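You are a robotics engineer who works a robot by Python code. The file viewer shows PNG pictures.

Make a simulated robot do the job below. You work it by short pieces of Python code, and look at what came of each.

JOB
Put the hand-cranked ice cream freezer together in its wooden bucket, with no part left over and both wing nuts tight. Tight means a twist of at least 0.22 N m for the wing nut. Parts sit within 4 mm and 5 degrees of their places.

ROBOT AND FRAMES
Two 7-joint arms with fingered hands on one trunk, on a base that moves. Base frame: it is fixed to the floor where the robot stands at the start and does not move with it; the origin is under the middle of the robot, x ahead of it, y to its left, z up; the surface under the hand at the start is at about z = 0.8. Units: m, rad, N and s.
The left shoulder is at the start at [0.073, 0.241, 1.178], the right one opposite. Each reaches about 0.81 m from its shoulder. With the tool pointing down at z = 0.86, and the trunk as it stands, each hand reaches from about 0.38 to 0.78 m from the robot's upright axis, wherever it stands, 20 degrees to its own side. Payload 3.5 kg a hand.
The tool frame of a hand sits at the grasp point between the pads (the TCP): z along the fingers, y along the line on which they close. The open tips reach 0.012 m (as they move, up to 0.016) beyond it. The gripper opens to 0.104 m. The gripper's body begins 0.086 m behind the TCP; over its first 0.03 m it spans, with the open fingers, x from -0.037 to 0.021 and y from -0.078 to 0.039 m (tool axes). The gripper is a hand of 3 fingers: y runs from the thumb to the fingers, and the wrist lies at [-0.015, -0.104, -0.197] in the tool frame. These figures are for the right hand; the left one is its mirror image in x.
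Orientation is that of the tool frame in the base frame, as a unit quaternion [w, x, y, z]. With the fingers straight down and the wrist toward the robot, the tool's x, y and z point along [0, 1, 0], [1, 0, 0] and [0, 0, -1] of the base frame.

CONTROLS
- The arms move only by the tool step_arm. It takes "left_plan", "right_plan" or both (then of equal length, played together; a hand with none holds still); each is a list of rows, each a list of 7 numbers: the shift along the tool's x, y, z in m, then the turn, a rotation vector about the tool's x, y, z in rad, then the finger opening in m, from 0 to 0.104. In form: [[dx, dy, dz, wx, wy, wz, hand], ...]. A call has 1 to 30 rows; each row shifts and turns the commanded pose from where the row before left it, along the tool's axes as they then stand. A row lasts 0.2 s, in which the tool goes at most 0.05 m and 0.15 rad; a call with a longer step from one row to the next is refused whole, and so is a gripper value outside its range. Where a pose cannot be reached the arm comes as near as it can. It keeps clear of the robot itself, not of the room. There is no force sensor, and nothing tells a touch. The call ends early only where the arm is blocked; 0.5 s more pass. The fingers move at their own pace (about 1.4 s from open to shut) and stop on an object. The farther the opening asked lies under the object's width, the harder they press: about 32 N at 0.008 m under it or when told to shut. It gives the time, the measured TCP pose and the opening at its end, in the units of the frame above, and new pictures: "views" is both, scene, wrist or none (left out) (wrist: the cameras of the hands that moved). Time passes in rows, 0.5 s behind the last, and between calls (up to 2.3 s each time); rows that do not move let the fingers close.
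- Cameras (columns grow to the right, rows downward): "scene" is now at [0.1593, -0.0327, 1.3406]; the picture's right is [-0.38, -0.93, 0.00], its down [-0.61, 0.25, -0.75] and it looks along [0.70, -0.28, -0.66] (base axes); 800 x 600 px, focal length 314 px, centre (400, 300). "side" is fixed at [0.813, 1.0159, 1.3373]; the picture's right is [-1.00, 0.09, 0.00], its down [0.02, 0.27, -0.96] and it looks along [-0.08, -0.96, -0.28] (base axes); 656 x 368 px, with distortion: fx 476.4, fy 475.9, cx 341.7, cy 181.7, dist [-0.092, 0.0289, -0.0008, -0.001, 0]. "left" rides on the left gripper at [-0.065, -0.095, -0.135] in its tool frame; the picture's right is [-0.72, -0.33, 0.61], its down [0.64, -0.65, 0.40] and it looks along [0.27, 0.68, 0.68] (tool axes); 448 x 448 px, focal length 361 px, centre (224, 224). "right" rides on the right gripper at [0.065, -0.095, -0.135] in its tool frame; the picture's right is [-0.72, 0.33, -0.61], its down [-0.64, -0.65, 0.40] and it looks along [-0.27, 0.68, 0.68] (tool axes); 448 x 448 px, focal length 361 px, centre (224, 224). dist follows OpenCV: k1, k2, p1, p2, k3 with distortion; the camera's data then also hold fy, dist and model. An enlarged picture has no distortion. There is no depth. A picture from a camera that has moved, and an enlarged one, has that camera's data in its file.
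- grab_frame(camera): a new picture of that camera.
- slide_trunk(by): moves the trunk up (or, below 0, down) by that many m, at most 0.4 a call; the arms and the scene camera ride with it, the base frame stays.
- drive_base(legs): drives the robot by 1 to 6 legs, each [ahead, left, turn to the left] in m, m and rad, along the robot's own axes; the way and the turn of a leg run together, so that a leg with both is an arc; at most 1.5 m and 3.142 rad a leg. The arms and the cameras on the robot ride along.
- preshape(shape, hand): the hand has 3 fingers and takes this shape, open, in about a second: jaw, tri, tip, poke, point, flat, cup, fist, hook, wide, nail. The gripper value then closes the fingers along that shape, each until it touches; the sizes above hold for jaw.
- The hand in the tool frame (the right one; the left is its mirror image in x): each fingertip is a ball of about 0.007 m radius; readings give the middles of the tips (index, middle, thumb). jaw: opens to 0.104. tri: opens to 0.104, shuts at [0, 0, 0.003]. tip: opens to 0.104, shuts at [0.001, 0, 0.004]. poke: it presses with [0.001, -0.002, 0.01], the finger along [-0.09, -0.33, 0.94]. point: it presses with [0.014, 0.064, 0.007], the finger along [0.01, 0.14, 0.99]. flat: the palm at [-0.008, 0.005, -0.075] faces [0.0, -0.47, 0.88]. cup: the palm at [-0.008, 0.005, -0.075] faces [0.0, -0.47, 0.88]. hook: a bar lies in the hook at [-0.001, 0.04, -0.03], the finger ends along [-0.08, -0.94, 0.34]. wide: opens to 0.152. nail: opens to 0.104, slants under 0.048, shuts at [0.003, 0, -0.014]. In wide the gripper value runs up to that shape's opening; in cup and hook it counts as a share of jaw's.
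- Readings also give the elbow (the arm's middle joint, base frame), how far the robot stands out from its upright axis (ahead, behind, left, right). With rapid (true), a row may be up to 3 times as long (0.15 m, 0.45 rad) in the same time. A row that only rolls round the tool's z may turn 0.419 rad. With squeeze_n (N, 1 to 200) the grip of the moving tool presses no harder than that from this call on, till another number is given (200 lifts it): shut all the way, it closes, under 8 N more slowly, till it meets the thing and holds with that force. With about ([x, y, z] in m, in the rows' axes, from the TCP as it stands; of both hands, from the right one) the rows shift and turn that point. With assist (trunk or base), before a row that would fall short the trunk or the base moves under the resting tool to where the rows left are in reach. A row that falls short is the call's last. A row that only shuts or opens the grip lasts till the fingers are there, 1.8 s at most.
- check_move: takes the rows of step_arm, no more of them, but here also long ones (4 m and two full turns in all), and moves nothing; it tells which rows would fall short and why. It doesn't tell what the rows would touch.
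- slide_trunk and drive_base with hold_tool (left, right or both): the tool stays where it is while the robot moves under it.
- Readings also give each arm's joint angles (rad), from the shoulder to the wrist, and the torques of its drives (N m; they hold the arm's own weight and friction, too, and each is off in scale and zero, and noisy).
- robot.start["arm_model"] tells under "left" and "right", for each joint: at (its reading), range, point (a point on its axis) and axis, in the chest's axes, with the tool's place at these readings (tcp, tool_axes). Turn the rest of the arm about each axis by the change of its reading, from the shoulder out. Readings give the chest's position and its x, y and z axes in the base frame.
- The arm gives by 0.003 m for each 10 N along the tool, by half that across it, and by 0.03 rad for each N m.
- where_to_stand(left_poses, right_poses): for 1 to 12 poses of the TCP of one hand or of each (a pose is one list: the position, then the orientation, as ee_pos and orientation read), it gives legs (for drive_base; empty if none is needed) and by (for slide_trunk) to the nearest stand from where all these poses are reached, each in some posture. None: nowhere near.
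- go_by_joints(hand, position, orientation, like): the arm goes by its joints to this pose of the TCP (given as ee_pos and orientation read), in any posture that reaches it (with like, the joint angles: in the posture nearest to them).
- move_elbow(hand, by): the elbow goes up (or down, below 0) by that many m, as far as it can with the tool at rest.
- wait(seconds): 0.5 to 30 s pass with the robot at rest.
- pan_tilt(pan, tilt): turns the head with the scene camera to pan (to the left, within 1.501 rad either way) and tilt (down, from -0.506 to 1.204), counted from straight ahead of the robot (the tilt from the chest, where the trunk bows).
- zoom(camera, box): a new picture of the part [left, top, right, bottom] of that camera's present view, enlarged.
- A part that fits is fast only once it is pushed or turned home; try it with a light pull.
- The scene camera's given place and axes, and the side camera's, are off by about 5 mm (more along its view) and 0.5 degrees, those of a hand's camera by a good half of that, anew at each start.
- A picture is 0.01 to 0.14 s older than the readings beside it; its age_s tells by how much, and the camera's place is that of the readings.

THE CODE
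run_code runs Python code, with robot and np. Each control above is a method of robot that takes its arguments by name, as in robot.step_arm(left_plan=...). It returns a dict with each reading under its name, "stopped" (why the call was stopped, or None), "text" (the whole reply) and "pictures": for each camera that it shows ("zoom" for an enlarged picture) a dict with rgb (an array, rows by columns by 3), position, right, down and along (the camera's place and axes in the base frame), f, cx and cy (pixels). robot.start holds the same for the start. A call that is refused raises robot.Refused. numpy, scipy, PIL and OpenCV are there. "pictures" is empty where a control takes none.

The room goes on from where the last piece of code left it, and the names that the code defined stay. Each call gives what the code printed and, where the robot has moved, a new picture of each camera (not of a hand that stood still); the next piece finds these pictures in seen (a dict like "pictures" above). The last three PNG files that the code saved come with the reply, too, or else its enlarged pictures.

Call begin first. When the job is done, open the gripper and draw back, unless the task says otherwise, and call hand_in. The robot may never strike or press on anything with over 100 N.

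Request:
begin()

```text
The code runs in /workdir/runs/start0.
t: 0.0
left_ee_pos: [0.4711, 0.0248, 1.2843]
left_orientation: [0.0, 0.707, 0.707, 0.0]
left_finger_gap: 0.104
left_shape: jaw
left_fingertips: [[-0.0062, 0.0578, 0.0036], [0.0112, 0.0591, 0.0041], [0.0001, -0.0595, 0.0019]]
left_joint angles: [2.166, 0.169, -1.065, 1.478, 1.307, -2.011, 1.197]
left_joint torques: [11.63, 1.31, 4.18, -2.23, -0.51, 0.34, 0.0]
left_elbow: [0.3397, 0.2682, 1.3231]
right_ee_pos: [0.4288, -0.3082, 1.1192]
right_orientation: [0.0, 0.708, 0.707, 0.0]
right_finger_gap: 0.1034
right_shape: jaw
right_fingertips: [[0.0061, 0.0581, 0.003], [-0.0107, 0.0591, 0.0034], [-0.0005, -0.0584, 0.0013]]
right_joint angles: [1.157, 0.997, -0.276, 2.265, 1.222, -2.007, 0.801]
right_joint torques: [11.36, 3.87, 4.62, -0.32, -0.08, 0.37, 0.18]
right_elbow: [0.234, -0.4879, 1.1108]
trunk travel left (down, up): [-0.275, 0.479]
robot x, y, heading: [-0.0015, 0.0022, -0.002]
stands out: [0.547, 0.24, 0.337, 0.567]
chest position: [0.0537, -0.0001, 1.181]
chest axes: [[0.989, 0.0, -0.1482], [0.0, 1.0, 0.0], [0.1482, 0.0, 0.989]]
head pan, tilt: [-0.386, 0.719]
at 0 s; pictures: scene, right, left, side
```

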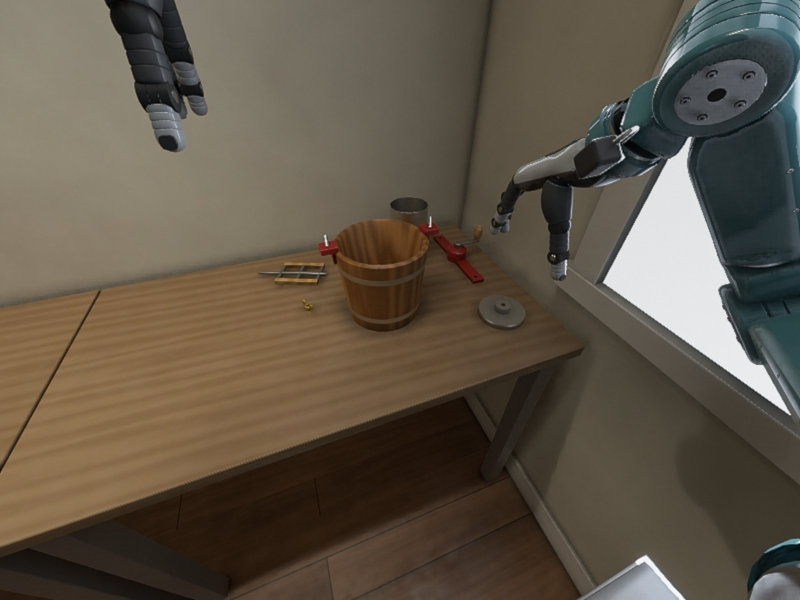

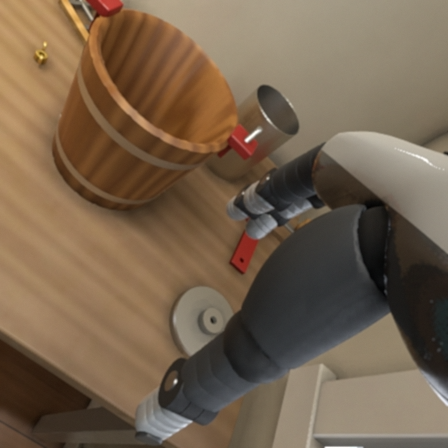

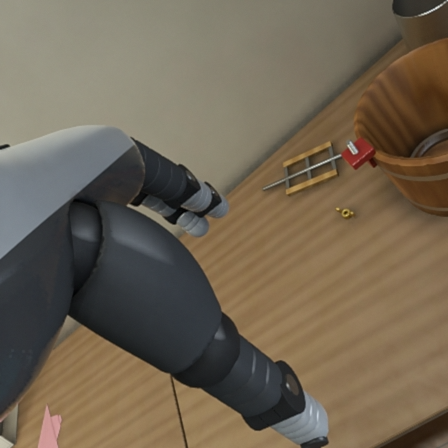

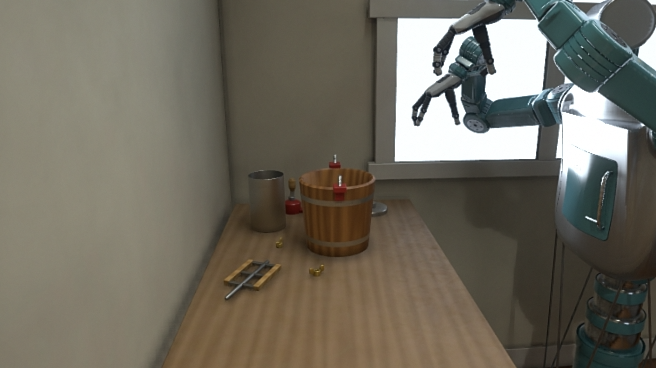

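```python
import numpy as np, cv2
from PIL import Image
print(robot.start.keys())
print(robot.start['arm_model'])
for k,v in robot.start['pictures'].items():
    print(k,{a:(b if a!='rgb' else b.shape) for a,b in v.items()})
def save(p,name):
    Image.fromarray(np.asarray(p['rgb']).astype(np.uint8)).save(name)
z1=robot.zoom(camera='scene',box=[240,170,400,330])['pictures']['zoom']
z2=robot.zoom(camera='scene',box=[380,180,540,340])['pictures']['zoom']
z3=robot.zoom(camera='side',box=[210,140,410,320])['pictures']['zoom']
print({a:(b if a!='rgb' else b.shape) for a,b in z1.items()})
save(z1,'a.png');save(z2,'b.png');save(z3,'c.png')
```

```text
dict_keys(['stopped', 'text', 't', 'left_ee_pos', 'left_orientation', 'left_finger_gap', 'left_shape', 'left_fingertips', 'left_joint angles', 'left_joint torques', 'left_elbow', 'right_ee_pos', 'right_orientation', 'right_finger_gap', 'right_shape', 'right_fingertips', 'right_joint angles', 'right_joint torques', 'right_elbow', 'trunk travel left (down, up)', 'robot x, y, heading', 'stands out', 'chest position', 'chest axes', 'head pan, tilt', 'pictures', 'arm_model'])
{'left': {'at': [2.1656, 0.16982, -1.06535, 1.47742, 1.3069, -2.0101, 1.19782], 'range': [[-1.15192, 2.96706], [-0.40143, 2.56563], [-2.56563, 2.56563], [0.03491, 2.51327], [-2.86234, 2.86234], [-2.00713, 2.00713], [-3.00197, 3.00197]], 'point': [[0.02, 0.1735, 0.0], [0.02, 0.2405, 0.0], [0.0939, 0.2558, 0.05], [0.2619, 0.2667, 0.1805], [0.2793, 0.1988, 0.2425], [0.2657, 0.0392, 0.3434], [0.3049, 0.0392, 0.3049]], 'axis': [[0.0, -1.0, 0.0], [-0.5603, 0.0, 0.8283], [-0.8164, -0.169, -0.5522], [0.558, -0.4772, -0.6789], [0.072, 0.8429, -0.5332], [-0.6525, -0.3645, -0.6644], [-0.7134, -0.0003, 0.7008]], 'slides': [False, False, False, False, False, False, False], 'tcp':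 [0.3981, 0.0242, 0.1638], 'tool_axes': [[-0.0003, 1.0, 0.0001], [0.989, 0.0003, 0.148], [0.148, 0.0001, -0.989]]}, 'right': {'at': [1.15698, 0.99623, -0.27629, 2.26491, 1.22243, -2.0073, 0.80076], 'range': [[-1.15192, 2.96706], [-0.40143, 2.56563], [-2.56563, 2.56563], [0.03491, 2.51327], [-2.86234, 2.86234], [-2.00713, 2.00713], [-3.00197, 3.00197]], 'point': [[0.02, -0.1735, 0.0], [0.02, -0.2405, 0.0], [0.065, -0.3165, -0.0198], [0.1872, -0.4894, -0.0432], [0.2216, -0.4473, 0.0329], [0.2482, -0.324, 0.1741], [0.2874, -0.324, 0.1356]], 'axis': [[0.0, -1.0, 0.0], [-0.4021, 0.0, -0.9156], [0.4976, -0.8395, -0.2185], [-0.6298, -0.5228, 0.5745], [0.1401, 0.651, 0.746], [0.5032, -0.6958, 0.5126], [0.7136, -0.0001, -0.7006]], 'slides': [False, False, False, False, False, False, False], 'tcp': [0.3807, -0.309, -0.0054], 'tool_axes': [[-0.0004, 1.0, -0.0005], [0.9889, 0.0004, 0.1483], [0.1483, -0.0004, -0.9889]]}}
scene {'position': array([ 0.1593, -0.0327,  1.3406]), 'right': array([-0.3762, -0.9265,  0.    ]), 'down': array([-0.6105,  0.2478, -0.7523]), 'along': array([ 0.697 , -0.283 , -0.6588]), 'f': 314.0, 'cx': 400.0, 'cy': 300.0, 'age_s': 0.127, 'rgb': (600, 800, 3)}
right {'position': array([ 0.3336, -0.2439,  1.2542]), 'right': array([ 0.3258, -0.7199,  0.6128]), 'down': array([-0.6534, -0.6399, -0.4045]), 'along': array([ 0.6833, -0.2687, -0.6789]), 'f': 361.0, 'cx': 224.0, 'cy': 224.0, 'age_s': 0.099, 'rgb': (448, 448, 3)}
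left {'position': array([ 0.376 , -0.0399,  1.4203]), 'right': array([-0.3256, -0.7194, -0.6136]), 'down': array([-0.6534,  0.6403, -0.4039]), 'along': array([ 0.6834,  0.2695, -0.6785]), 'f': 361.0, 'cx': 224.0, 'cy': 224.0, 'age_s': 0.123, 'rgb': (448, 448, 3)}
side {'position': array([0.813 , 1.0159, 1.3373]), 'right': array([-0.9963,  0.0857,  0.    ]), 'down': array([ 0.0236,  0.2745, -0.9613]), 'along': array([-0.0824, -0.9578, -0.2755]), 'f': 476.4, 'cx': 341.7, 'cy': 181.7, 'fy': 475.9, 'dist': array([-0.092 ,  0.0289, -0.0008, -0.001 ,  0.    ]), 'model': 'radial', 'age_s': 0.112, 'rgb': (368, 656, 3)}
{'position': array([ 0.1593, -0.0327,  1.3406]), 'right': array([-0.3762, -0.9265,  0.    ]), 'down': array([-0.6105,  0.2478, -0.7523]), 'along': array([ 0.697 , -0.283 , -0.6588]), 'f': 1177.4, 'cx': 700.0, 'cy': 487.5, 'age_s': 0.127, 'rgb': (600, 800, 3)}
at 0 s; pictures: a.png, b.png, c.png
```

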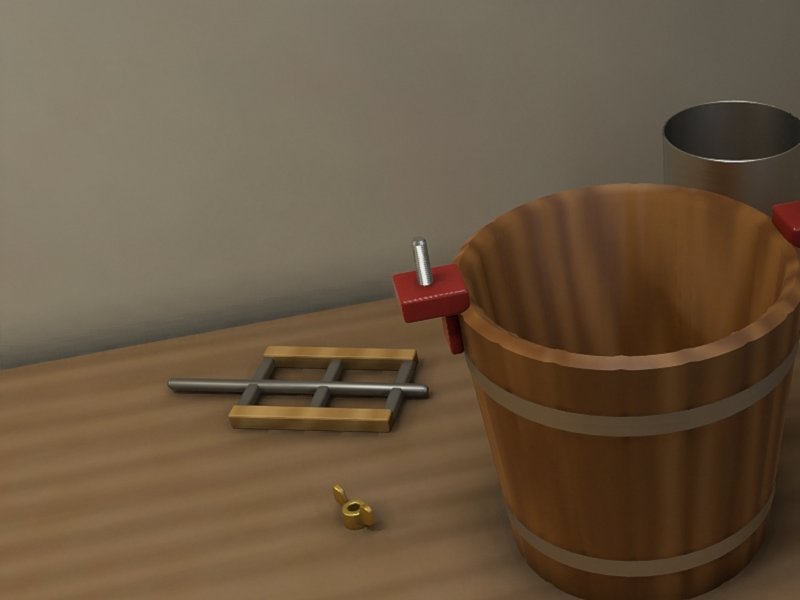

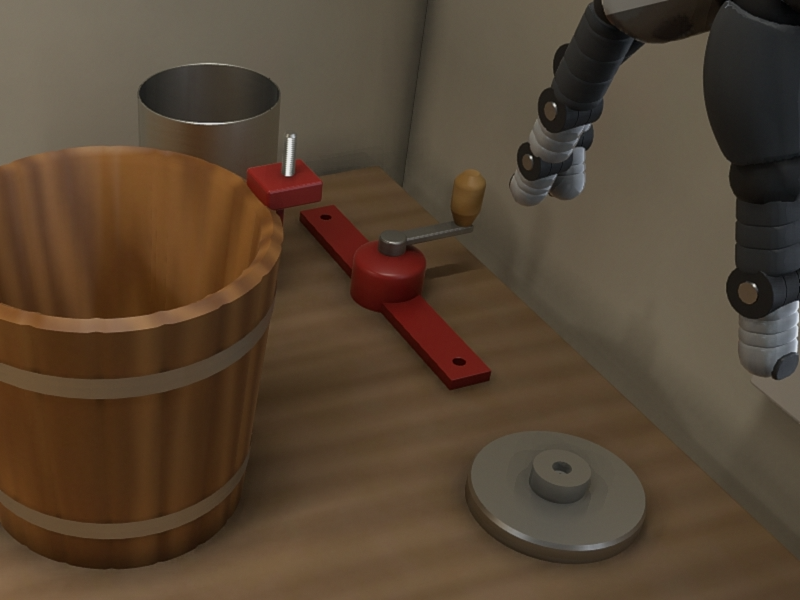

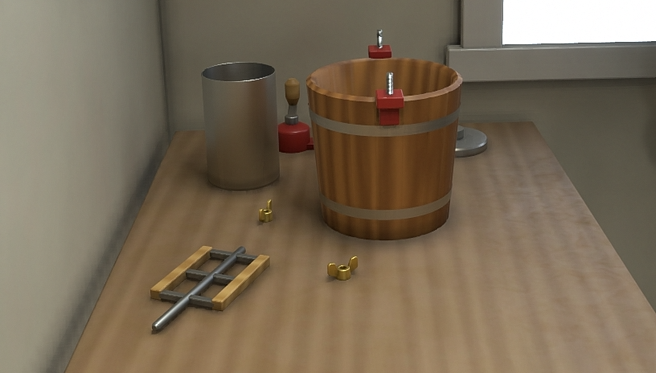

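```python
from scipy.spatial.transform import Rotation as Rot
np.set_printoptions(precision=4,suppress=True,linewidth=160)
def ray(p,u,v):
    if 'dist' in p and p['dist'] is not None and np.any(np.abs(p['dist'])>0):
        K=np.array([[p['f'],0,p['cx']],[0,p.get('fy',p['f']),p['cy']],[0,0,1]])
        x,y=cv2.undistortPoints(np.array([[[u,v]]],float),K,np.array(p['dist']))[0,0]
    else:
        x=(u-p['cx'])/p['f']; y=(v-p['cy'])/p.get('fy',p['f'])
    d=np.array(p['along'])+x*np.array(p['right'])+y*np.array(p['down'])
    return np.array(p['position']),d/np.linalg.norm(d)
def onz(p,u,v,z):
    o,d=ray(p,u,v); return o+d*(z-o[2])/d[2]
def proj(p,X):
    X=np.asarray(X,float)-np.array(p['position'])
    zc=X@np.array(p['along'])
    x=X@np.array(p['right'])/zc; y=X@np.array(p['down'])/zc
    if 'dist' in p and p['dist'] is not None:
        k1,k2,p1,p2,k3=p['dist']; r2=x*x+y*y; s=1+k1*r2+k2*r2*r2+k3*r2**3
        x,y=x*s+2*p1*x*y+p2*(r2+2*x*x), y*s+p1*(r2+2*y*y)+2*p2*x*y
    return np.stack([p['cx']+p['f']*x,p['cy']+p.get('fy',p['f'])*y],-1)
def tri(*obs):
    A=np.zeros((3,3));b=np.zeros(3);rs=[]
    for p,u,v in obs:
        o,d=ray(p,u,v);M=np.eye(3)-np.outer(d,d);A+=M;b+=M@o;rs.append((o,M))
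    X=np.linalg.solve(A,b)
    return X,[round(float(np.linalg.norm(M@(X-o))),4) for o,M in rs]
def zoom(cam,box,name=None):
    p=robot.zoom(camera=cam,box=[int(b) for b in box])['pictures']['zoom']
    if name: save(p,name)
    return p
print('studL top',tri((z1,420,240),(z3,391,73)))
print('studL base',tri((z1,425,283),(z3,390,95)))
print('studR top',tri((z2,291,135),(z3,380,30)))
print('studR base',tri((z2,289,174),(z3,379,47)))
print('nut1',tri((z1,353,508),(z3,344,267)))
print('dasher long end',tri((z1,168,385),(z3,155,329)))
print('dasher short end',tri((z1,428,391),(z3,243,249)))
print('crank knob top',tri((z2,470,172),(z3,292,80)))
print('can top',tri((z2,209,94),(z3,238,71)))
za=zoom('scene',[250,245,330,305],'a.png')
zb=zoom('side',[215,240,335,310],'b.png')
zc=zoom('left',[330,100,448,230],'c.png')
```

```text
studL top (array([ 0.7206, -0.1029,  1.0323]), [0.001, 0.001])
studL base (array([ 0.7221, -0.1017,  1.0055]), [0.0013, 0.0013])
studR top (array([ 0.7165, -0.3309,  1.0318]), [0.0008, 0.0008])
studR base (array([ 0.7178, -0.3321,  1.0065]), [0.0011, 0.0011])
nut1 (array([ 0.7826, -0.0366,  0.8135]), [0.0014, 0.0014])
dasher long end (array([0.9882, 0.0709, 0.8038]), [0.002, 0.002])
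dasher short end (array([ 0.9059, -0.1124,  0.8052]), [0.0007, 0.0007])
crank knob top (array([ 0.8481, -0.5617,  0.8973]), [0.0004, 0.0004])
can top (array([ 0.9213, -0.3694,  0.965 ]), [0.0017, 0.0017])
at 0 s; pictures: a.png, b.png, c.png
```

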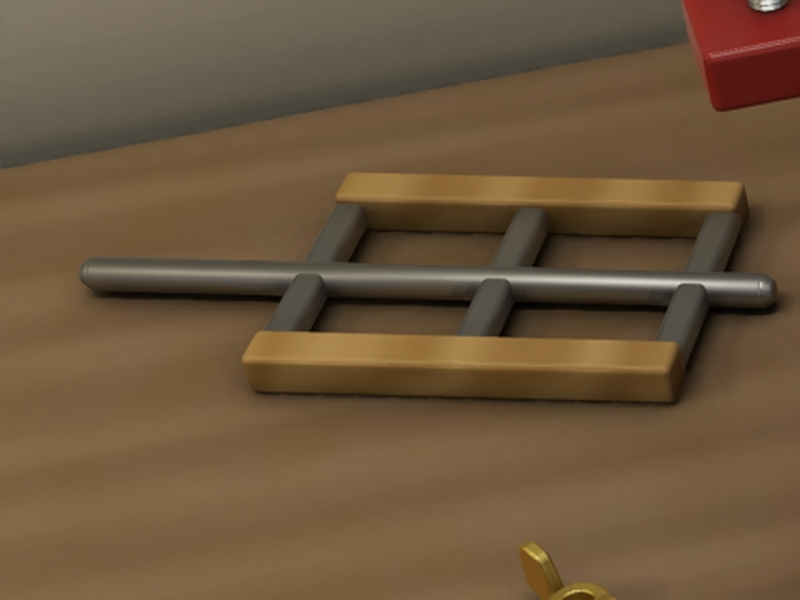

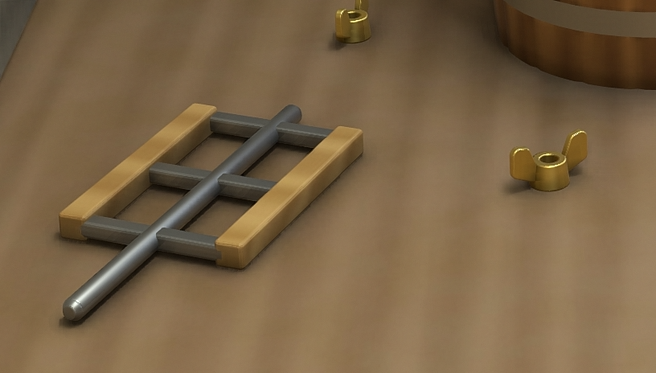

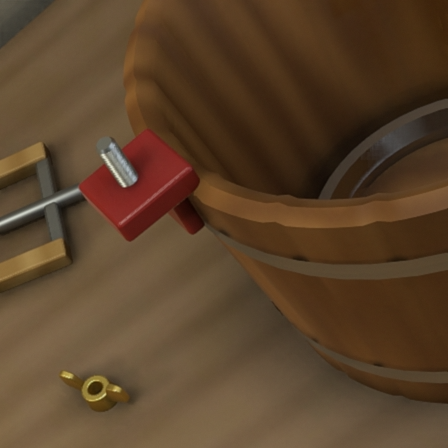

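```python
P0=robot.start['pictures']; s0=P0['scene']
for n,(u,v) in dict(frontR=(584,347),frontL=(0,547),backR=(462,226),backL=(0,305),seam=(100,290),lid=(502,313),barA=(478,280),barB=(440,238)).items():
    print(n,onz(s0,u,v,0.80))
for n,(u,v) in dict(legR=(490,480),wallbase=(510,465),wallbase2=(590,595),legL=(225,595),base=(645,558)).items():
    print(n,onz(s0,u,v,0.0))
r=robot.pan_tilt(pan=-0.3,tilt=1.2); save(r['pictures']['scene'],'a.png')
r=robot.pan_tilt(pan=-1.3,tilt=0.9); save(r['pictures']['scene'],'b.png'); pR=r['pictures']['scene']
r=robot.pan_tilt(pan=0.8,tilt=0.8); save(r['pictures']['scene'],'c.png'); pL=r['pictures']['scene']
r=robot.pan_tilt(pan=-0.386,tilt=0.719)
print(r['text'])
```

```text
frontR [ 0.4292 -0.5855  0.8   ]
frontL [0.4602 0.4394 0.8   ]
backR [ 1.02   -0.6214  0.8   ]
backL [1.0994 0.6936 0.8   ]
seam [1.0755 0.4734 0.8   ]
lid [ 0.5899 -0.4822  0.8   ]
barA [ 0.7278 -0.5008  0.8   ]
barB [ 0.9747 -0.5094  0.8   ]
legR [ 0.4535 -0.5326  0.    ]
wallbase [ 0.4701 -0.6398  0.    ]
wallbase2 [ 0.057  -0.6323  0.    ]
legL [0.4863 0.4249 0.    ]
base [ 0.0563 -0.875  -0.    ]
t: 7.2
left_ee_pos: [0.4711, 0.0248, 1.2843]
left_orientation: [0.0, 0.707, 0.707, 0.0]
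left_finger_gap: 0.104
left_shape: jaw
left_fingertips: [[-0.0062, 0.0578, 0.0036], [0.0112, 0.0591, 0.0041], [0.0001, -0.0595, 0.0019]]
left_joint angles: [2.166, 0.169, -1.065, 1.478, 1.307, -2.011, 1.197]
left_joint torques: [11.67, 1.39, 4.04, -2.3, -0.51, 0.34, -0.01]
left_elbow: [0.3397, 0.2682, 1.3231]
right_ee_pos: [0.4289, -0.3082, 1.1192]
right_orientation: [0.0, 0.708, 0.707, 0.0]
right_finger_gap: 0.1034
right_shape: jaw
right_fingertips: [[0.0061, 0.0581, 0.003], [-0.0107, 0.0591, 0.0034], [-0.0005, -0.0584, 0.0013]]
right_joint angles: [1.157, 0.997, -0.276, 2.265, 1.222, -2.007, 0.801]
right_joint torques: [11.27, 4.01, 4.63, -0.35, -0.04, 0.36, 0.13]
right_elbow: [0.2303, -0.491, 1.1124]
trunk travel left (down, up): [-0.275, 0.479]
robot x, y, heading: [-0.0015, 0.0022, -0.002]
stands out: [0.547, 0.24, 0.337, 0.567]
chest position: [0.0537, -0.0001, 1.181]
chest axes: [[0.989, 0.0, -0.1482], [0.0, 1.0, 0.0], [0.1482, 0.0, 0.989]]
head pan, tilt: [-0.387, 0.719]
at 7 s; pictures: scene, side, a.png, b.png, c.png
```

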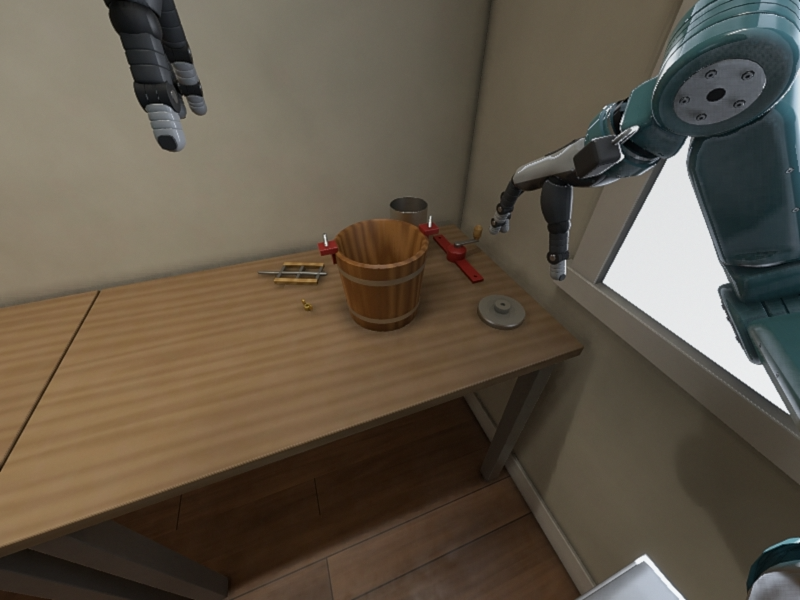

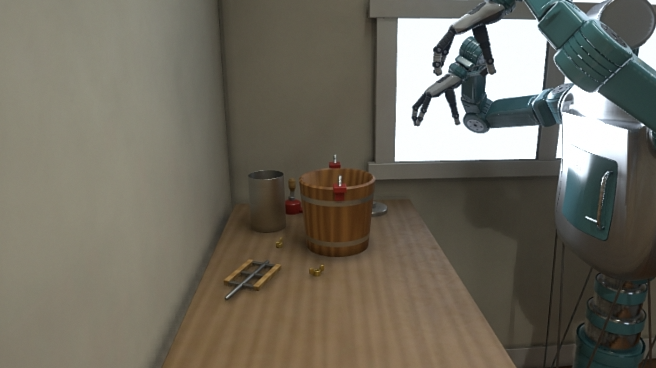

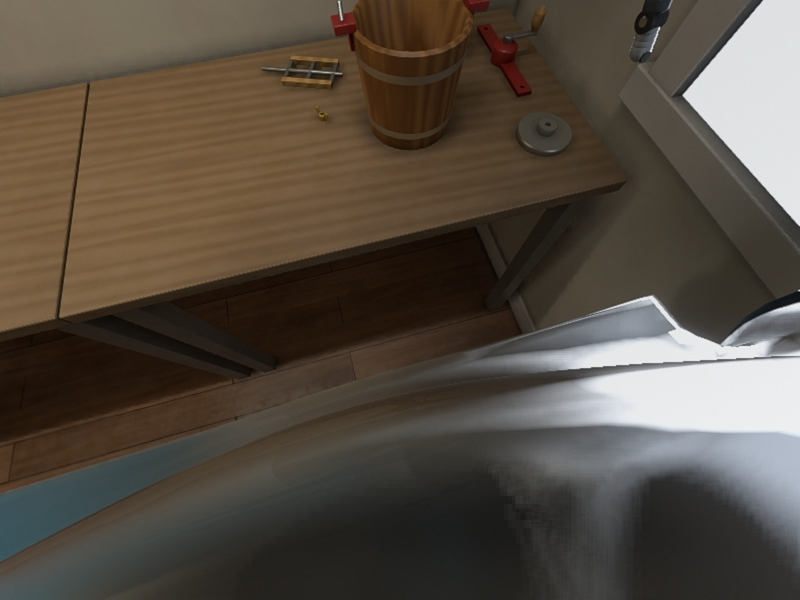

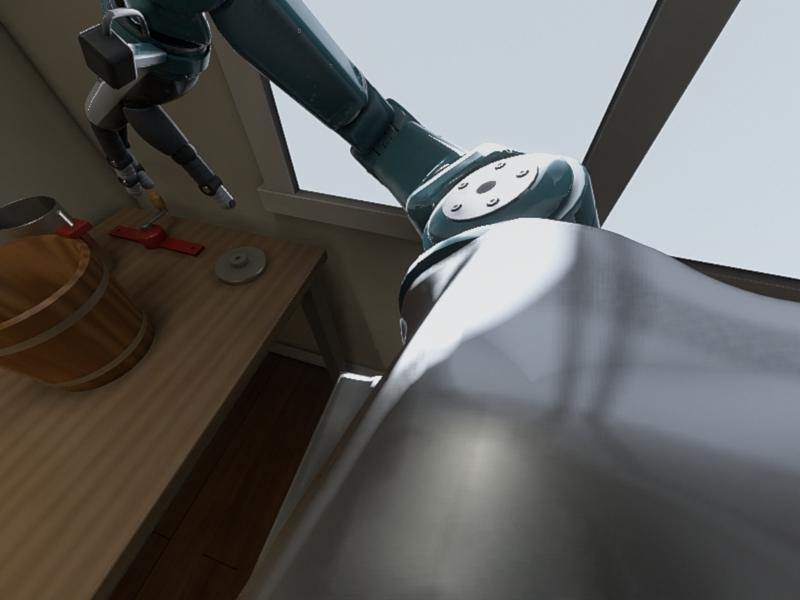

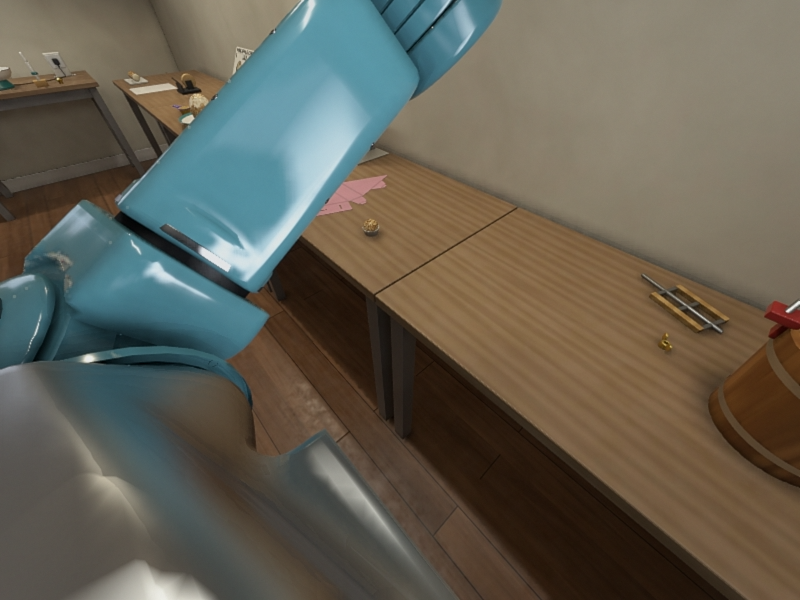

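```python
sd=P0['side']
def ony(p,u,v,y):
    o,d=ray(p,u,v); return o+d*(y-o[1])/d[1]
for n,(u,v) in dict(chest1=(556,232),chest2=(562,115),chest3=(575,258),colm=(587,320),col2=(577,355),cable=(550,360)).items():
    print(n,ony(sd,u,v,0.0),ony(sd,u,v,0.08))
print('sill corner',tri((s0,555,280),(sd,369,163)))
print('glass corner',tri((s0,603,282),(sd,395,161)))
print('table backR',tri((s0,462,226),(sd,237,205)))
print('table frontR',tri((s0,584,347),(sd,410,199)))
AM=robot.start['arm_model']
def fk(side,q,full=False):
    m=AM[side]; R=np.eye(3); t=np.zeros(3); pts=[];axs=[]
    for i in range(7):
        p=np.array(m['point'][i]); a=np.array(m['axis'][i]); a=a/np.linalg.norm(a)
        pts.append(R@p+t); axs.append(R@a)
        Ri=Rot.from_rotvec(a*(q[i]-m['at'][i])).as_matrix()
        t=t+R@(p-Ri@p); R=R@Ri
    T=R@np.array(m['tcp'])+t; Rt=R@np.array(m['tool_axes']).T
    return (T,Rt,np.array(pts),np.array(axs)) if full else (T,Rt)
st=robot.start
C=np.array(st['chest axes']).T; c=np.array(st['chest position'])
for s in ('left','right'):
    T,Rt,pts,axs=fk(s,st[s+'_joint angles'],True)
    print(s,C@T+c,st[s+'_ee_pos']); print((C@pts.T).T+c); print((Rt.T@(pts-T).T).T[4:], (Rt.T@axs.T).T[4:])
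def Q(R):
    q=Rot.from_matrix(R).as_quat(); return [float(q[3]),float(q[0]),float(q[1]),float(q[2])]
def RM(q): return Rot.from_quat([q[1],q[2],q[3],q[0]]).as_matrix()
R0=np.array([[0,1,0],[1,0,0],[0,0,-1]],float).T
def Rz(a): return Rot.from_rotvec([0,0,a]).as_matrix()
def Rd(yaw,pitch=0,roll=0):
    # yaw: heading of tool y (deg); pitch>0: fingers swing forward (toward +y heading)
    return Rz(np.radians(yaw))@R0@Rot.from_rotvec([-np.radians(pitch),0,0]).as_matrix()@Rot.from_rotvec([0,np.radians(roll),0]).as_matrix()
print(Rd(0,30))
def pose(p,R): return [float(x) for x in p]+Q(R)
for yaw in (-40,-20,0,20):
    print(yaw,robot.where_to_stand(right_poses=[pose([0.92,-0.37,0.95],Rd(yaw)),pose([0.92,-0.37,1.2],Rd(yaw)),pose([0.72,-0.217,1.2],Rd(yaw)),pose([0.72,-0.217,0.96],Rd(yaw))])['text'])
```

```text
chest1 [0.1987 0.     0.9037] [0.247  0.08   0.9378]
chest2 [0.2216 0.     1.1907] [0.2682 0.08   1.2023]
chest3 [0.1365 0.     0.8305] [0.1897 0.08   0.8705]
colm [0.0715 0.     0.6463] [0.1299 0.08   0.7007]
col2 [0.0817 0.     0.5372] [0.1393 0.08   0.6002]
cable [0.1596 0.     0.5285] [0.211  0.08   0.5922]
sill corner (array([ 0.5666, -0.5818,  0.922 ]), [0.0242, 0.0242])
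glass corner (array([ 0.48  , -0.6201,  0.9382]), [0.0011, 0.0011])
table backR (array([ 1.0515, -0.6429,  0.7808]), [0.0006, 0.0006])
table frontR (array([ 0.428 , -0.5816,  0.8056]), [0.0017, 0.0017])
left [0.4713 0.0239 1.2841] [0.4711, 0.0248, 1.2843]
[[0.0735 0.1734 1.178 ]
 [0.0735 0.2404 1.178 ]
 [0.154  0.2556 1.2166]
 [0.3394 0.2664 1.3208]
 [0.3657 0.1984 1.3796]
 [0.3669 0.0388 1.4813]
 [0.4    0.0388 1.4374]]
[[ 0.1745 -0.1058 -0.0952]
 [ 0.0151 -0.1044 -0.1972]
 [ 0.015  -0.0713 -0.1533]] [[ 0.8422 -0.0074  0.5391]
 [-0.3651 -0.7435  0.5603]
 [-0.     -0.6018 -0.7987]]
right [ 0.4295 -0.3094  1.1194] [0.4288, -0.3082, 1.1192]
[[ 0.0735 -0.1736  1.178 ]
 [ 0.0735 -0.2406  1.178 ]
 [ 0.115  -0.3166  1.1518]
 [ 0.2323 -0.4896  1.1106]
 [ 0.2776 -0.4475  1.1808]
 [ 0.3249 -0.3242  1.3165]
 [ 0.358  -0.3243  1.2726]]
[[-0.1383 -0.1517 -0.0615]
 [-0.015  -0.1044 -0.1972]
 [-0.015  -0.0714 -0.1533]] [[ 0.6508  0.2496 -0.717 ]
 [-0.696   0.5735 -0.4321]
 [-0.      0.6018  0.7986]]
[[ 0.     0.866  0.5  ]
 [ 1.     0.     0.   ]
 [ 0.     0.5   -0.866]]
-40 legs: [[0.3, -0.075, 0.0], [0.0, 0.0, 0.262]]
by: 0.0
-20 legs: [[0.3, -0.15, 0.0], [0.0, 0.0, 0.262]]
by: 0.0
0 legs: [[0.3, 0.0, 0.0], [0.0, 0.0, 0.262]]
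by: 0.1
20 legs: [[0.3, -0.075, 0.0], [0.0, 0.0, 0.262]]
by: 0.1
at 7 s; pictures: scene, side
```

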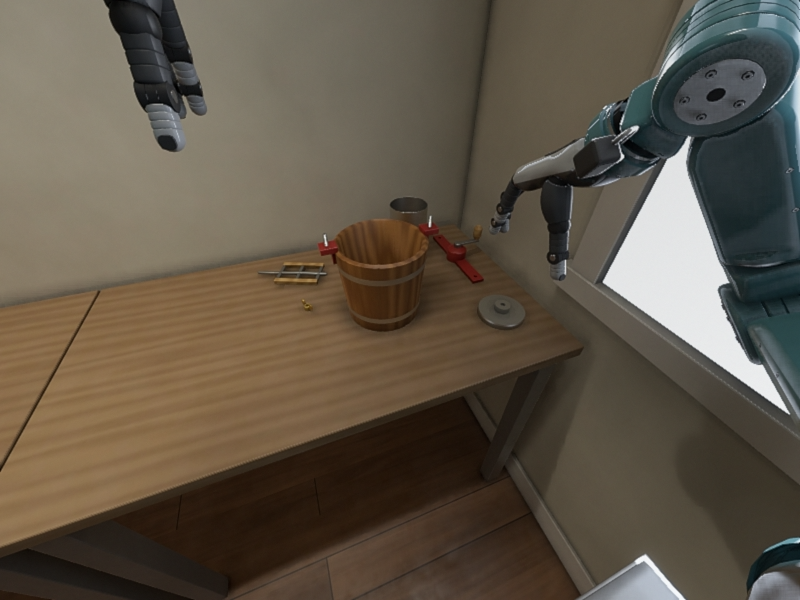

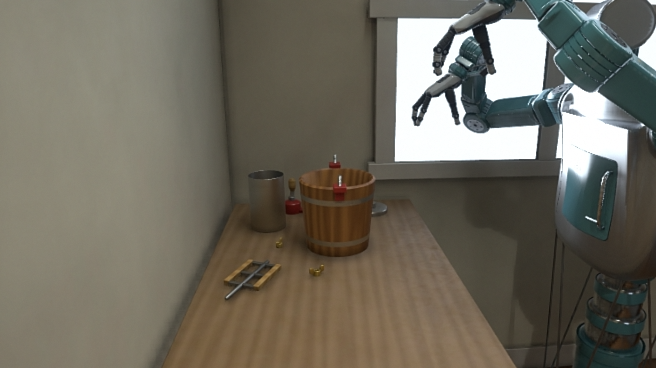

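```python
S={}
def upd(r):
    global S
    S={k:v for k,v in r.items()}
    if r.get('stopped'): print('STOPPED:',r['stopped'])
    return r
def show(r=None):
    r=r or S
    for s in ('left','right'):
        print(s,np.array(r[s+'_ee_pos']),np.array(r[s+'_orientation']),'gap',r[s+'_finger_gap'],'q',np.array(r[s+'_joint angles']),'elb',r[s+'_elbow'])
    print('base',r['robot x, y, heading'],'out',r['stands out'],'chest',r['chest position'],r['chest axes'][0],'t',r['t'])
upd(robot.slide_trunk(by=0.1)); show()
upd(robot.drive_base(legs=[[0.2,0,0]])); show()
r=upd(robot.pan_tilt(pan=-0.45,tilt=0.8))
```

```text
left [0.4725 0.0239 1.3828] [-0.002  0.707  0.708 -0.001] gap 0.104 q [ 2.042  0.129 -1.023  1.379  1.199 -2.011  1.098] elb [0.3202, 0.2545, 1.4092]
right [ 0.4288 -0.3094  1.2182] [ 0.     0.708  0.707 -0.001] gap 0.1034 q [ 1.143  1.002 -0.393  2.178  1.182 -1.93   0.766] elb [0.2076, -0.4883, 1.2157]
base [-0.0014, 0.0022, -0.002] out [0.548, 0.24, 0.327, 0.566] chest [0.0276, -0.0007, 1.2816] [0.9971, 0.0, -0.0758] t 9.0
left [0.6659 0.0259 1.3837] [-0.001  0.707  0.708 -0.001] gap 0.104 q [ 2.042  0.129 -1.023  1.381  1.199 -2.011  1.098] elb [0.5122, 0.2585, 1.4105]
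right [ 0.6238 -0.3088  1.2197] [0.    0.707 0.707 0.   ] gap 0.1034 q [ 1.145  1.    -0.391  2.176  1.183 -1.93   0.766] elb [0.4073, -0.4882, 1.219]
base [0.1973, -0.0014, 0.006] out [0.547, 0.24, 0.328, 0.566] chest [0.2214, -0.0005, 1.2808] [0.9972, 0.0017, -0.0747] t 11.1
at 12 s; pictures: scene, right, left, side
```

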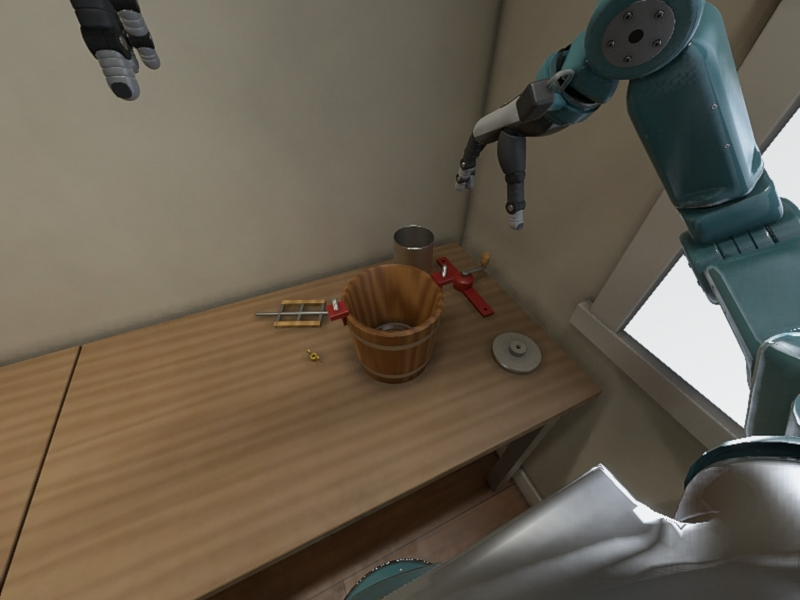

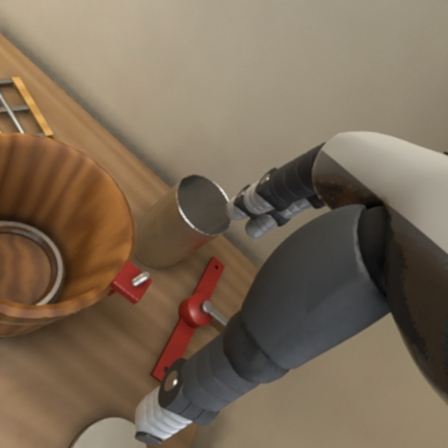

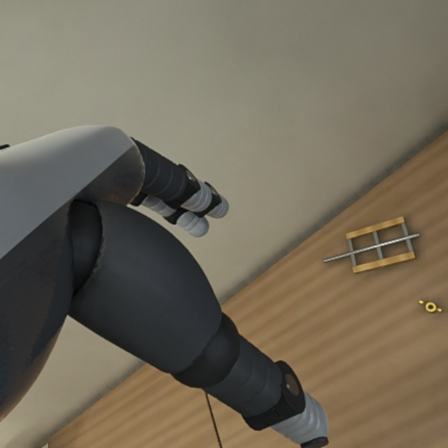

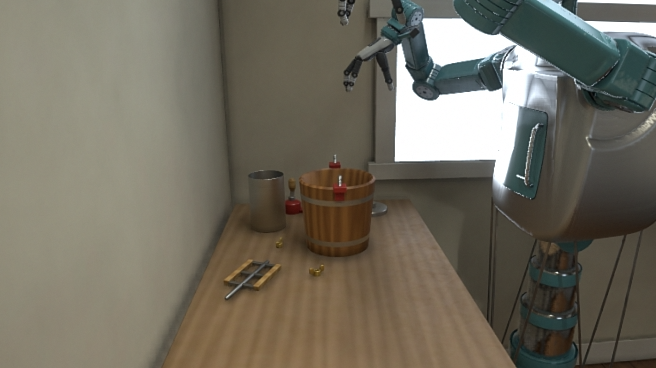

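```python
GAP={'left':0.104,'right':0.104}
def cur(s): return np.array(S[s+'_ee_pos']),RM(S[s+'_orientation'])
def rows_between(p0,Ra,p1,Rb,gap,v=0.04,w=0.12,n=None):
    rv=Rot.from_matrix(Ra.T@Rb).as_rotvec()
    if n is None: n=max(1,int(np.ceil(max(np.linalg.norm(p1-p0)/v,np.linalg.norm(rv)/w))))
    rows=[];R=Ra.copy();dR=Rot.from_rotvec(rv/n).as_matrix()
    for i in range(n):
        d=R.T@((p1-p0)/n); rows.append([float(x) for x in d]+[float(x) for x in rv/n]+[float(gap)]); R=R@dR
    return rows
def plan(s,wps,gap=None,v=0.04,w=0.12,start=None):
    p,R=start if start is not None else cur(s); g=GAP[s] if gap is None else gap; rows=[]
    for wp in wps:
        p1=np.array(wp[0],float) if wp[0] is not None else p; R1=wp[1] if wp[1] is not None else R
        rows+=rows_between(p,R,p1,R1,g,v,w); p,R=p1,R1
    return rows,p,R
def check(s,wps,**k):
    rows,p,R=plan(s,wps,v=10,w=10)
    r=robot.check_move(**{s+'_plan':rows}); print(r['text']); return r
def err(s,p,R):
    pc,Rc=cur(s); return pc-p, np.degrees(Rot.from_matrix(Rc@R.T).as_rotvec())
def go(s,wps,gap=None,v=0.04,w=0.12,quiet=False,**kw):
    if gap is not None: GAP[s]=gap
    rows,p,R=plan(s,wps,v=v,w=w)
    for i in range(0,len(rows),30):
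        r=upd(robot.step_arm(**{s+'_plan':rows[i:i+30]},**kw))
        if r.get('stopped'): print(r['text'][:400]); break
    e=err(s,p,R)
    if not quiet: print(s,'at',cur(s)[0],'err mm',np.round(e[0]*1000,1),'deg',np.round(e[1],1),'gap',S[s+'_finger_gap'],'elb',S[s+'_elbow'],'q',S[s+'_joint angles'])
    return r
def grip(s,gap,n=1,**kw):
    GAP[s]=gap
    r=upd(robot.step_arm(**{s+'_plan':[[0,0,0,0,0,0,float(gap)]]*n},**kw))
    print(s,'gap',S[s+'_finger_gap'],'tips',S[s+'_fingertips'],'pos',S[s+'_ee_pos']); return r
def grab(c,name=None):
    p=robot.grab_frame(camera=c)['pictures'][c]
    if name: save(p,name)
    return p
V1=dict(seen)
a1=zoom('scene',[315,240,475,390],'a.png')
a2=zoom('scene',[420,240,550,380],'b.png')
a3=zoom('right',[0,120,250,390],'c.png')
```

```text
at 12 s; pictures: a.png, b.png, c.png
```

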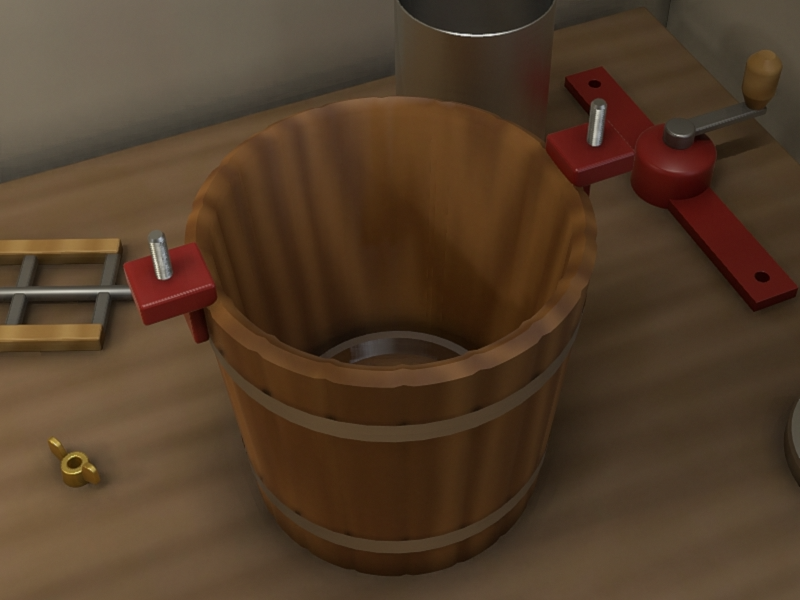

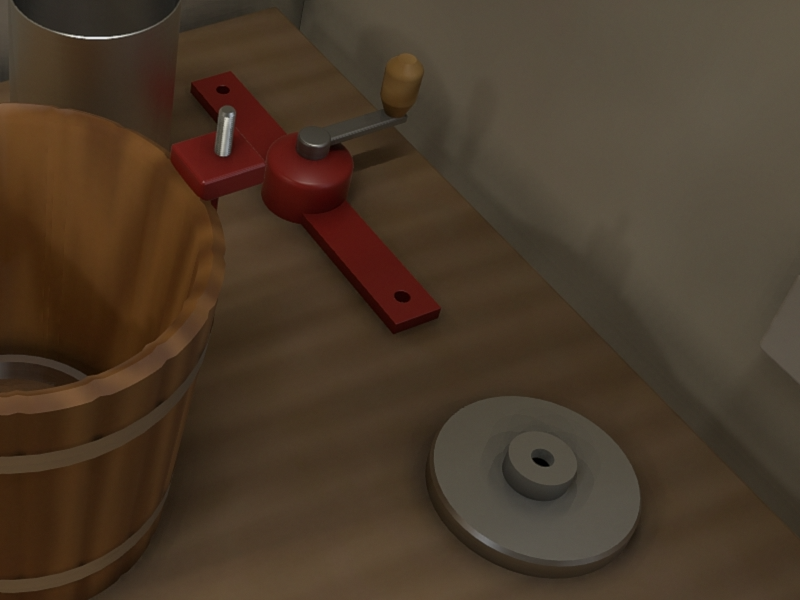

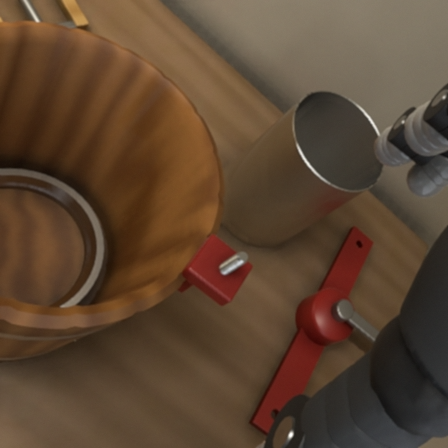

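```python
from PIL import ImageDraw
F=dict(A=[0.7206,-0.1029,1.0323],B=[0.7165,-0.3309,1.0318],H1=onz(a2,402,296,0.808),H2=onz(a2,222,90,0.808),K=onz(a2,314,136,0.848),L=onz(a2,542,457,0.83),N1=[0.7826,-0.0366,0.8135],N2=onz(zb,352,13,0.8135),D1=[0.9882,0.0709,0.8038],D2=[0.9059,-0.1124,0.8052])
F={k:np.array(v) for k,v in F.items()}
for k,v in F.items(): print(k,v)
SIZE={'scene':(800,600),'side':(656,368),'left':(448,448),'right':(448,448)}
BIAS={c:np.zeros(6) for c in SIZE}
def cal(p,cam,b=None):
    b=BIAS[cam] if b is None else b
    q=dict(p); Rc=np.array([p['right'],p['down'],p['along']],float).T
    U,_,Vt=np.linalg.svd(Rc); Rc=U@Vt
    q['position']=np.array(p['position'])+Rc@b[:3]
    Rn=Rc@Rot.from_rotvec(b[3:]).as_matrix()
    q['right'],q['down'],q['along']=Rn.T
    return q
def zoom_at(cam,X,mag=6,base=None):
    base=base or grab(cam); W,H=SIZE[cam]
    u,v=proj(cal(base,cam),X)
    if not(0<u<W and 0<v<H) or (np.array(X)-base['position'])@base['along']<0: return None
    w,h=W/mag,H/mag
    l=min(max(u-w/2,0),W-w); t=min(max(v-h/2,0),H-h)
    return zoom(cam,[round(l),round(t),round(l+w),round(t+h)])
TILES={}
def tiles(cam,names,tag,fn,T=240,mag=6,cols=4):
    base=grab(cam); out=[]
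    for n in names:
        z=zoom_at(cam,F[n],mag,base)
        if z is None: continue
        u,v=proj(cal(z,cam),F[n]); l=int(round(u-T/2)); t=int(round(v-T/2))
        im=Image.fromarray(z['rgb'].astype(np.uint8)).crop((l,t,l+T,t+T))
        q={k:v_ for k,v_ in z.items() if k!='rgb'}
        i=len(out); ox,oy=(i%cols)*T,(i//cols)*T
        q['cx']=z['cx']-l+ox; q['cy']=z['cy']-t+oy; q['cam']=cam
        out.append((n,im,q,ox,oy))
    M=Image.new('RGB',(cols*T,T*((len(out)+cols-1)//cols)))
    for n,im,q,ox,oy in out: M.paste(im,(ox,oy))
    raw=np.array(M)
    d=ImageDraw.Draw(M)
    for n,im,q,ox,oy in out:
        d.text((ox+3,oy+3),tag+' '+n,fill=(255,255,0)); d.rectangle((ox,oy,ox+T-1,oy+T-1),outline=(0,0,0)); q['rgb']=raw; TILES[(tag,n)]=q
    M.save(fn)
tiles('scene',F,'s1','a.png'); tiles('side',F,'d1','b.png'); tiles('right',F,'r1','c.png')
```

```text
A [ 0.7206 -0.1029  1.0323]
B [ 0.7165 -0.3309  1.0318]
H1 [ 0.7344 -0.4958  0.808 ]
H2 [ 0.9619 -0.5012  0.808 ]
K [ 0.8521 -0.5015  0.848 ]
L [ 0.5881 -0.4762  0.83  ]
N1 [ 0.7826 -0.0366  0.8135]
N2 [ 0.8814 -0.2119  0.8135]
D1 [0.9882 0.0709 0.8038]
D2 [ 0.9059 -0.1124  0.8052]
at 12 s; pictures: a.png, b.png, c.png
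```

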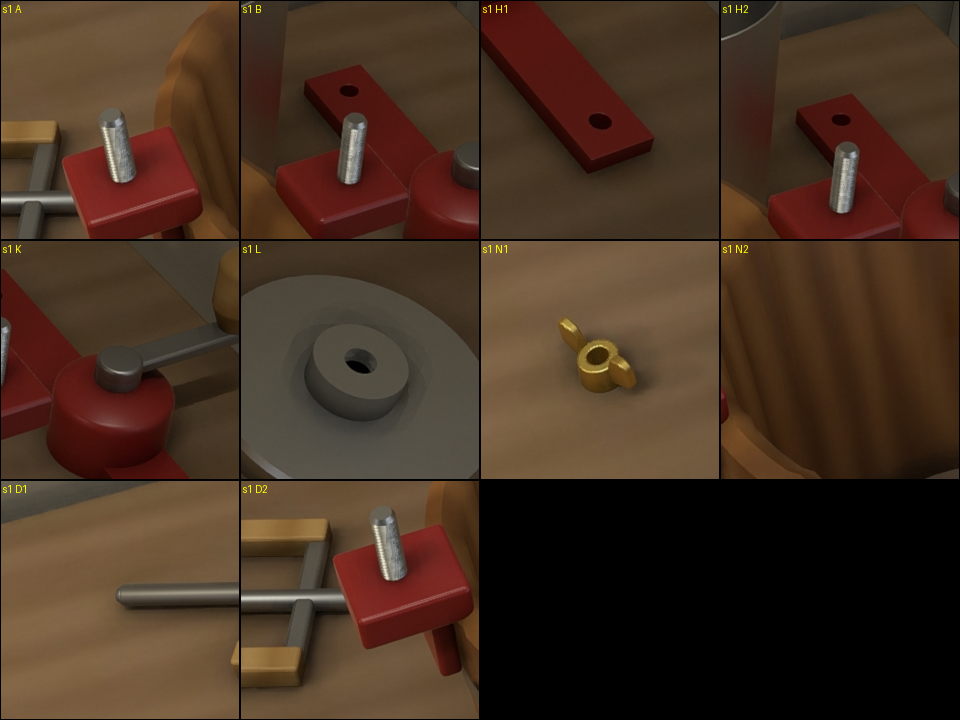

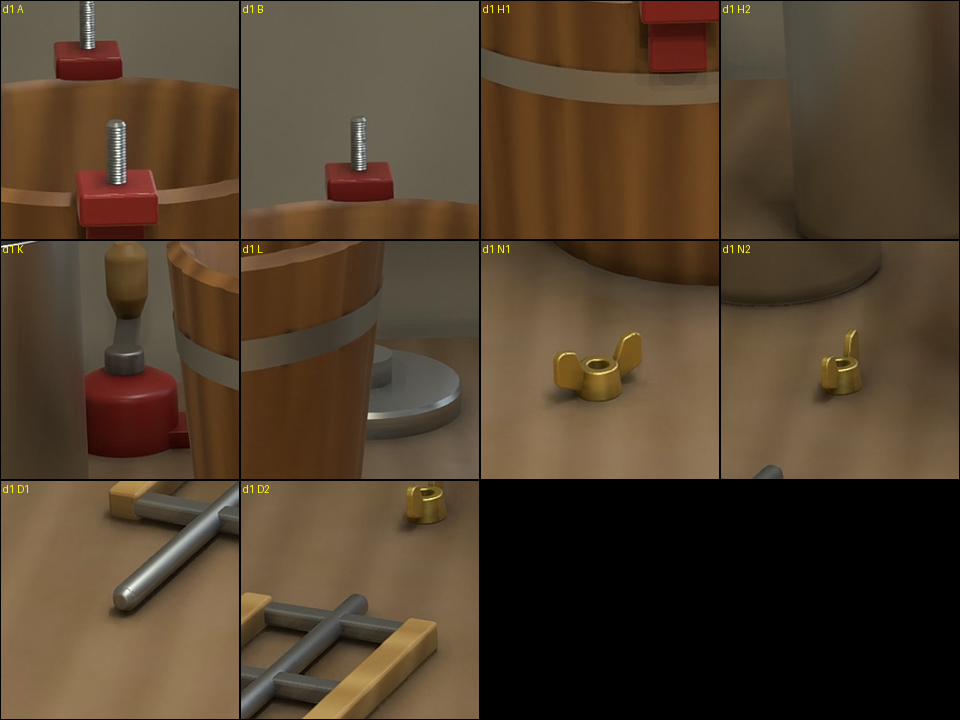

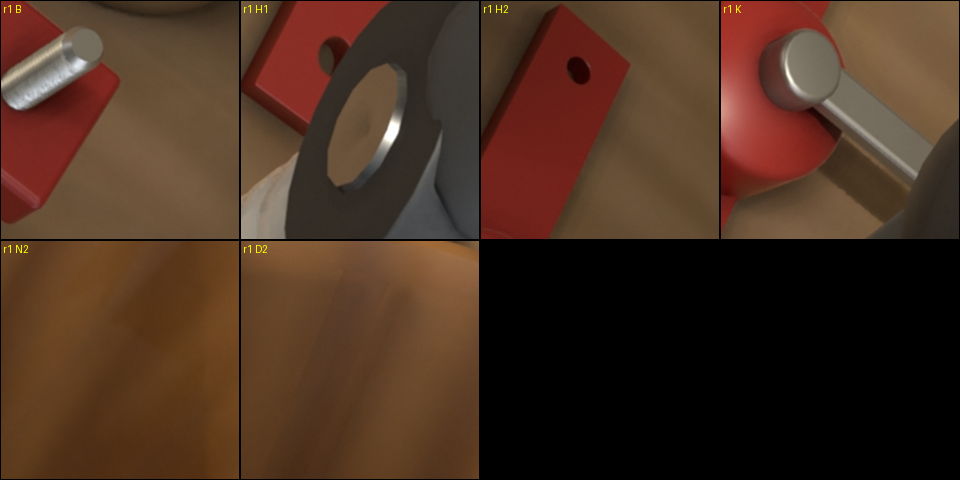

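```python
OBS=[]
def add(tag,**kw):
    for n,(u,v) in kw.items(): OBS.append((tag,n,float(u),float(v)))
add('s1',A=(111,116),B=(355,119),H1=(600,121),H2=(841,120),K=(120,360),L=(360,360),N1=(597,355),D1=(117,595))
add('d1',A=(116,122),B=(359,118),K=(125,351),N1=(599,364),N2=(846,362),D1=(121,602))
add('r1',B=(85,45),H2=(578,70),K=(811,65))
ELIM=-0.525
def go(s,wps,gap=None,v=0.04,w=0.12,quiet=False,chunk=30,start=None,**kw):
    if gap is not None: GAP[s]=gap
    rows,p,R=plan(s,wps,v=v,w=w,start=start)
    for i in range(0,len(rows),chunk):
        r=upd(robot.step_arm(**{s+'_plan':rows[i:i+chunk]},**kw))
        if r.get('stopped'): break
        if S['right_elbow'][1]<ELIM and s=='right' and i+chunk<len(rows): print('ELBOW near wall',S['right_elbow']); break
    e=err(s,p,R)
    if not quiet: print(s,'at',cur(s)[0],'err mm',np.round(e[0]*1000,1),'deg',np.round(e[1],1),'gap',S[s+'_finger_gap'],'elb',S[s+'_elbow'],'q',S[s+'_joint angles'])
    return r
check('right',[([0.70,-0.30,1.2],Rd(-25,-5))])
go('right',[([0.70,-0.30,1.2],Rd(-25,-5))],chunk=3)
tiles('right',F,'r2','a.png',mag=4)
```

```text
every row is in reach
right fingertips at the last pose, as now bent (base frame): [[0.755, -0.319, 1.192], [0.749, -0.335, 1.191], [0.647, -0.275, 1.203]]
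right at [ 0.7    -0.3007  1.1994] err mm [ 0.  -0.7 -0.6] deg [-0.1 -0.1 -0. ] gap 0.1034 elb [0.4556, -0.451, 1.2548] q [1.452, 0.855, -0.871, 1.852, 0.995, -1.955, 1.115]
at 14 s; pictures: scene, right, side, a.png
```

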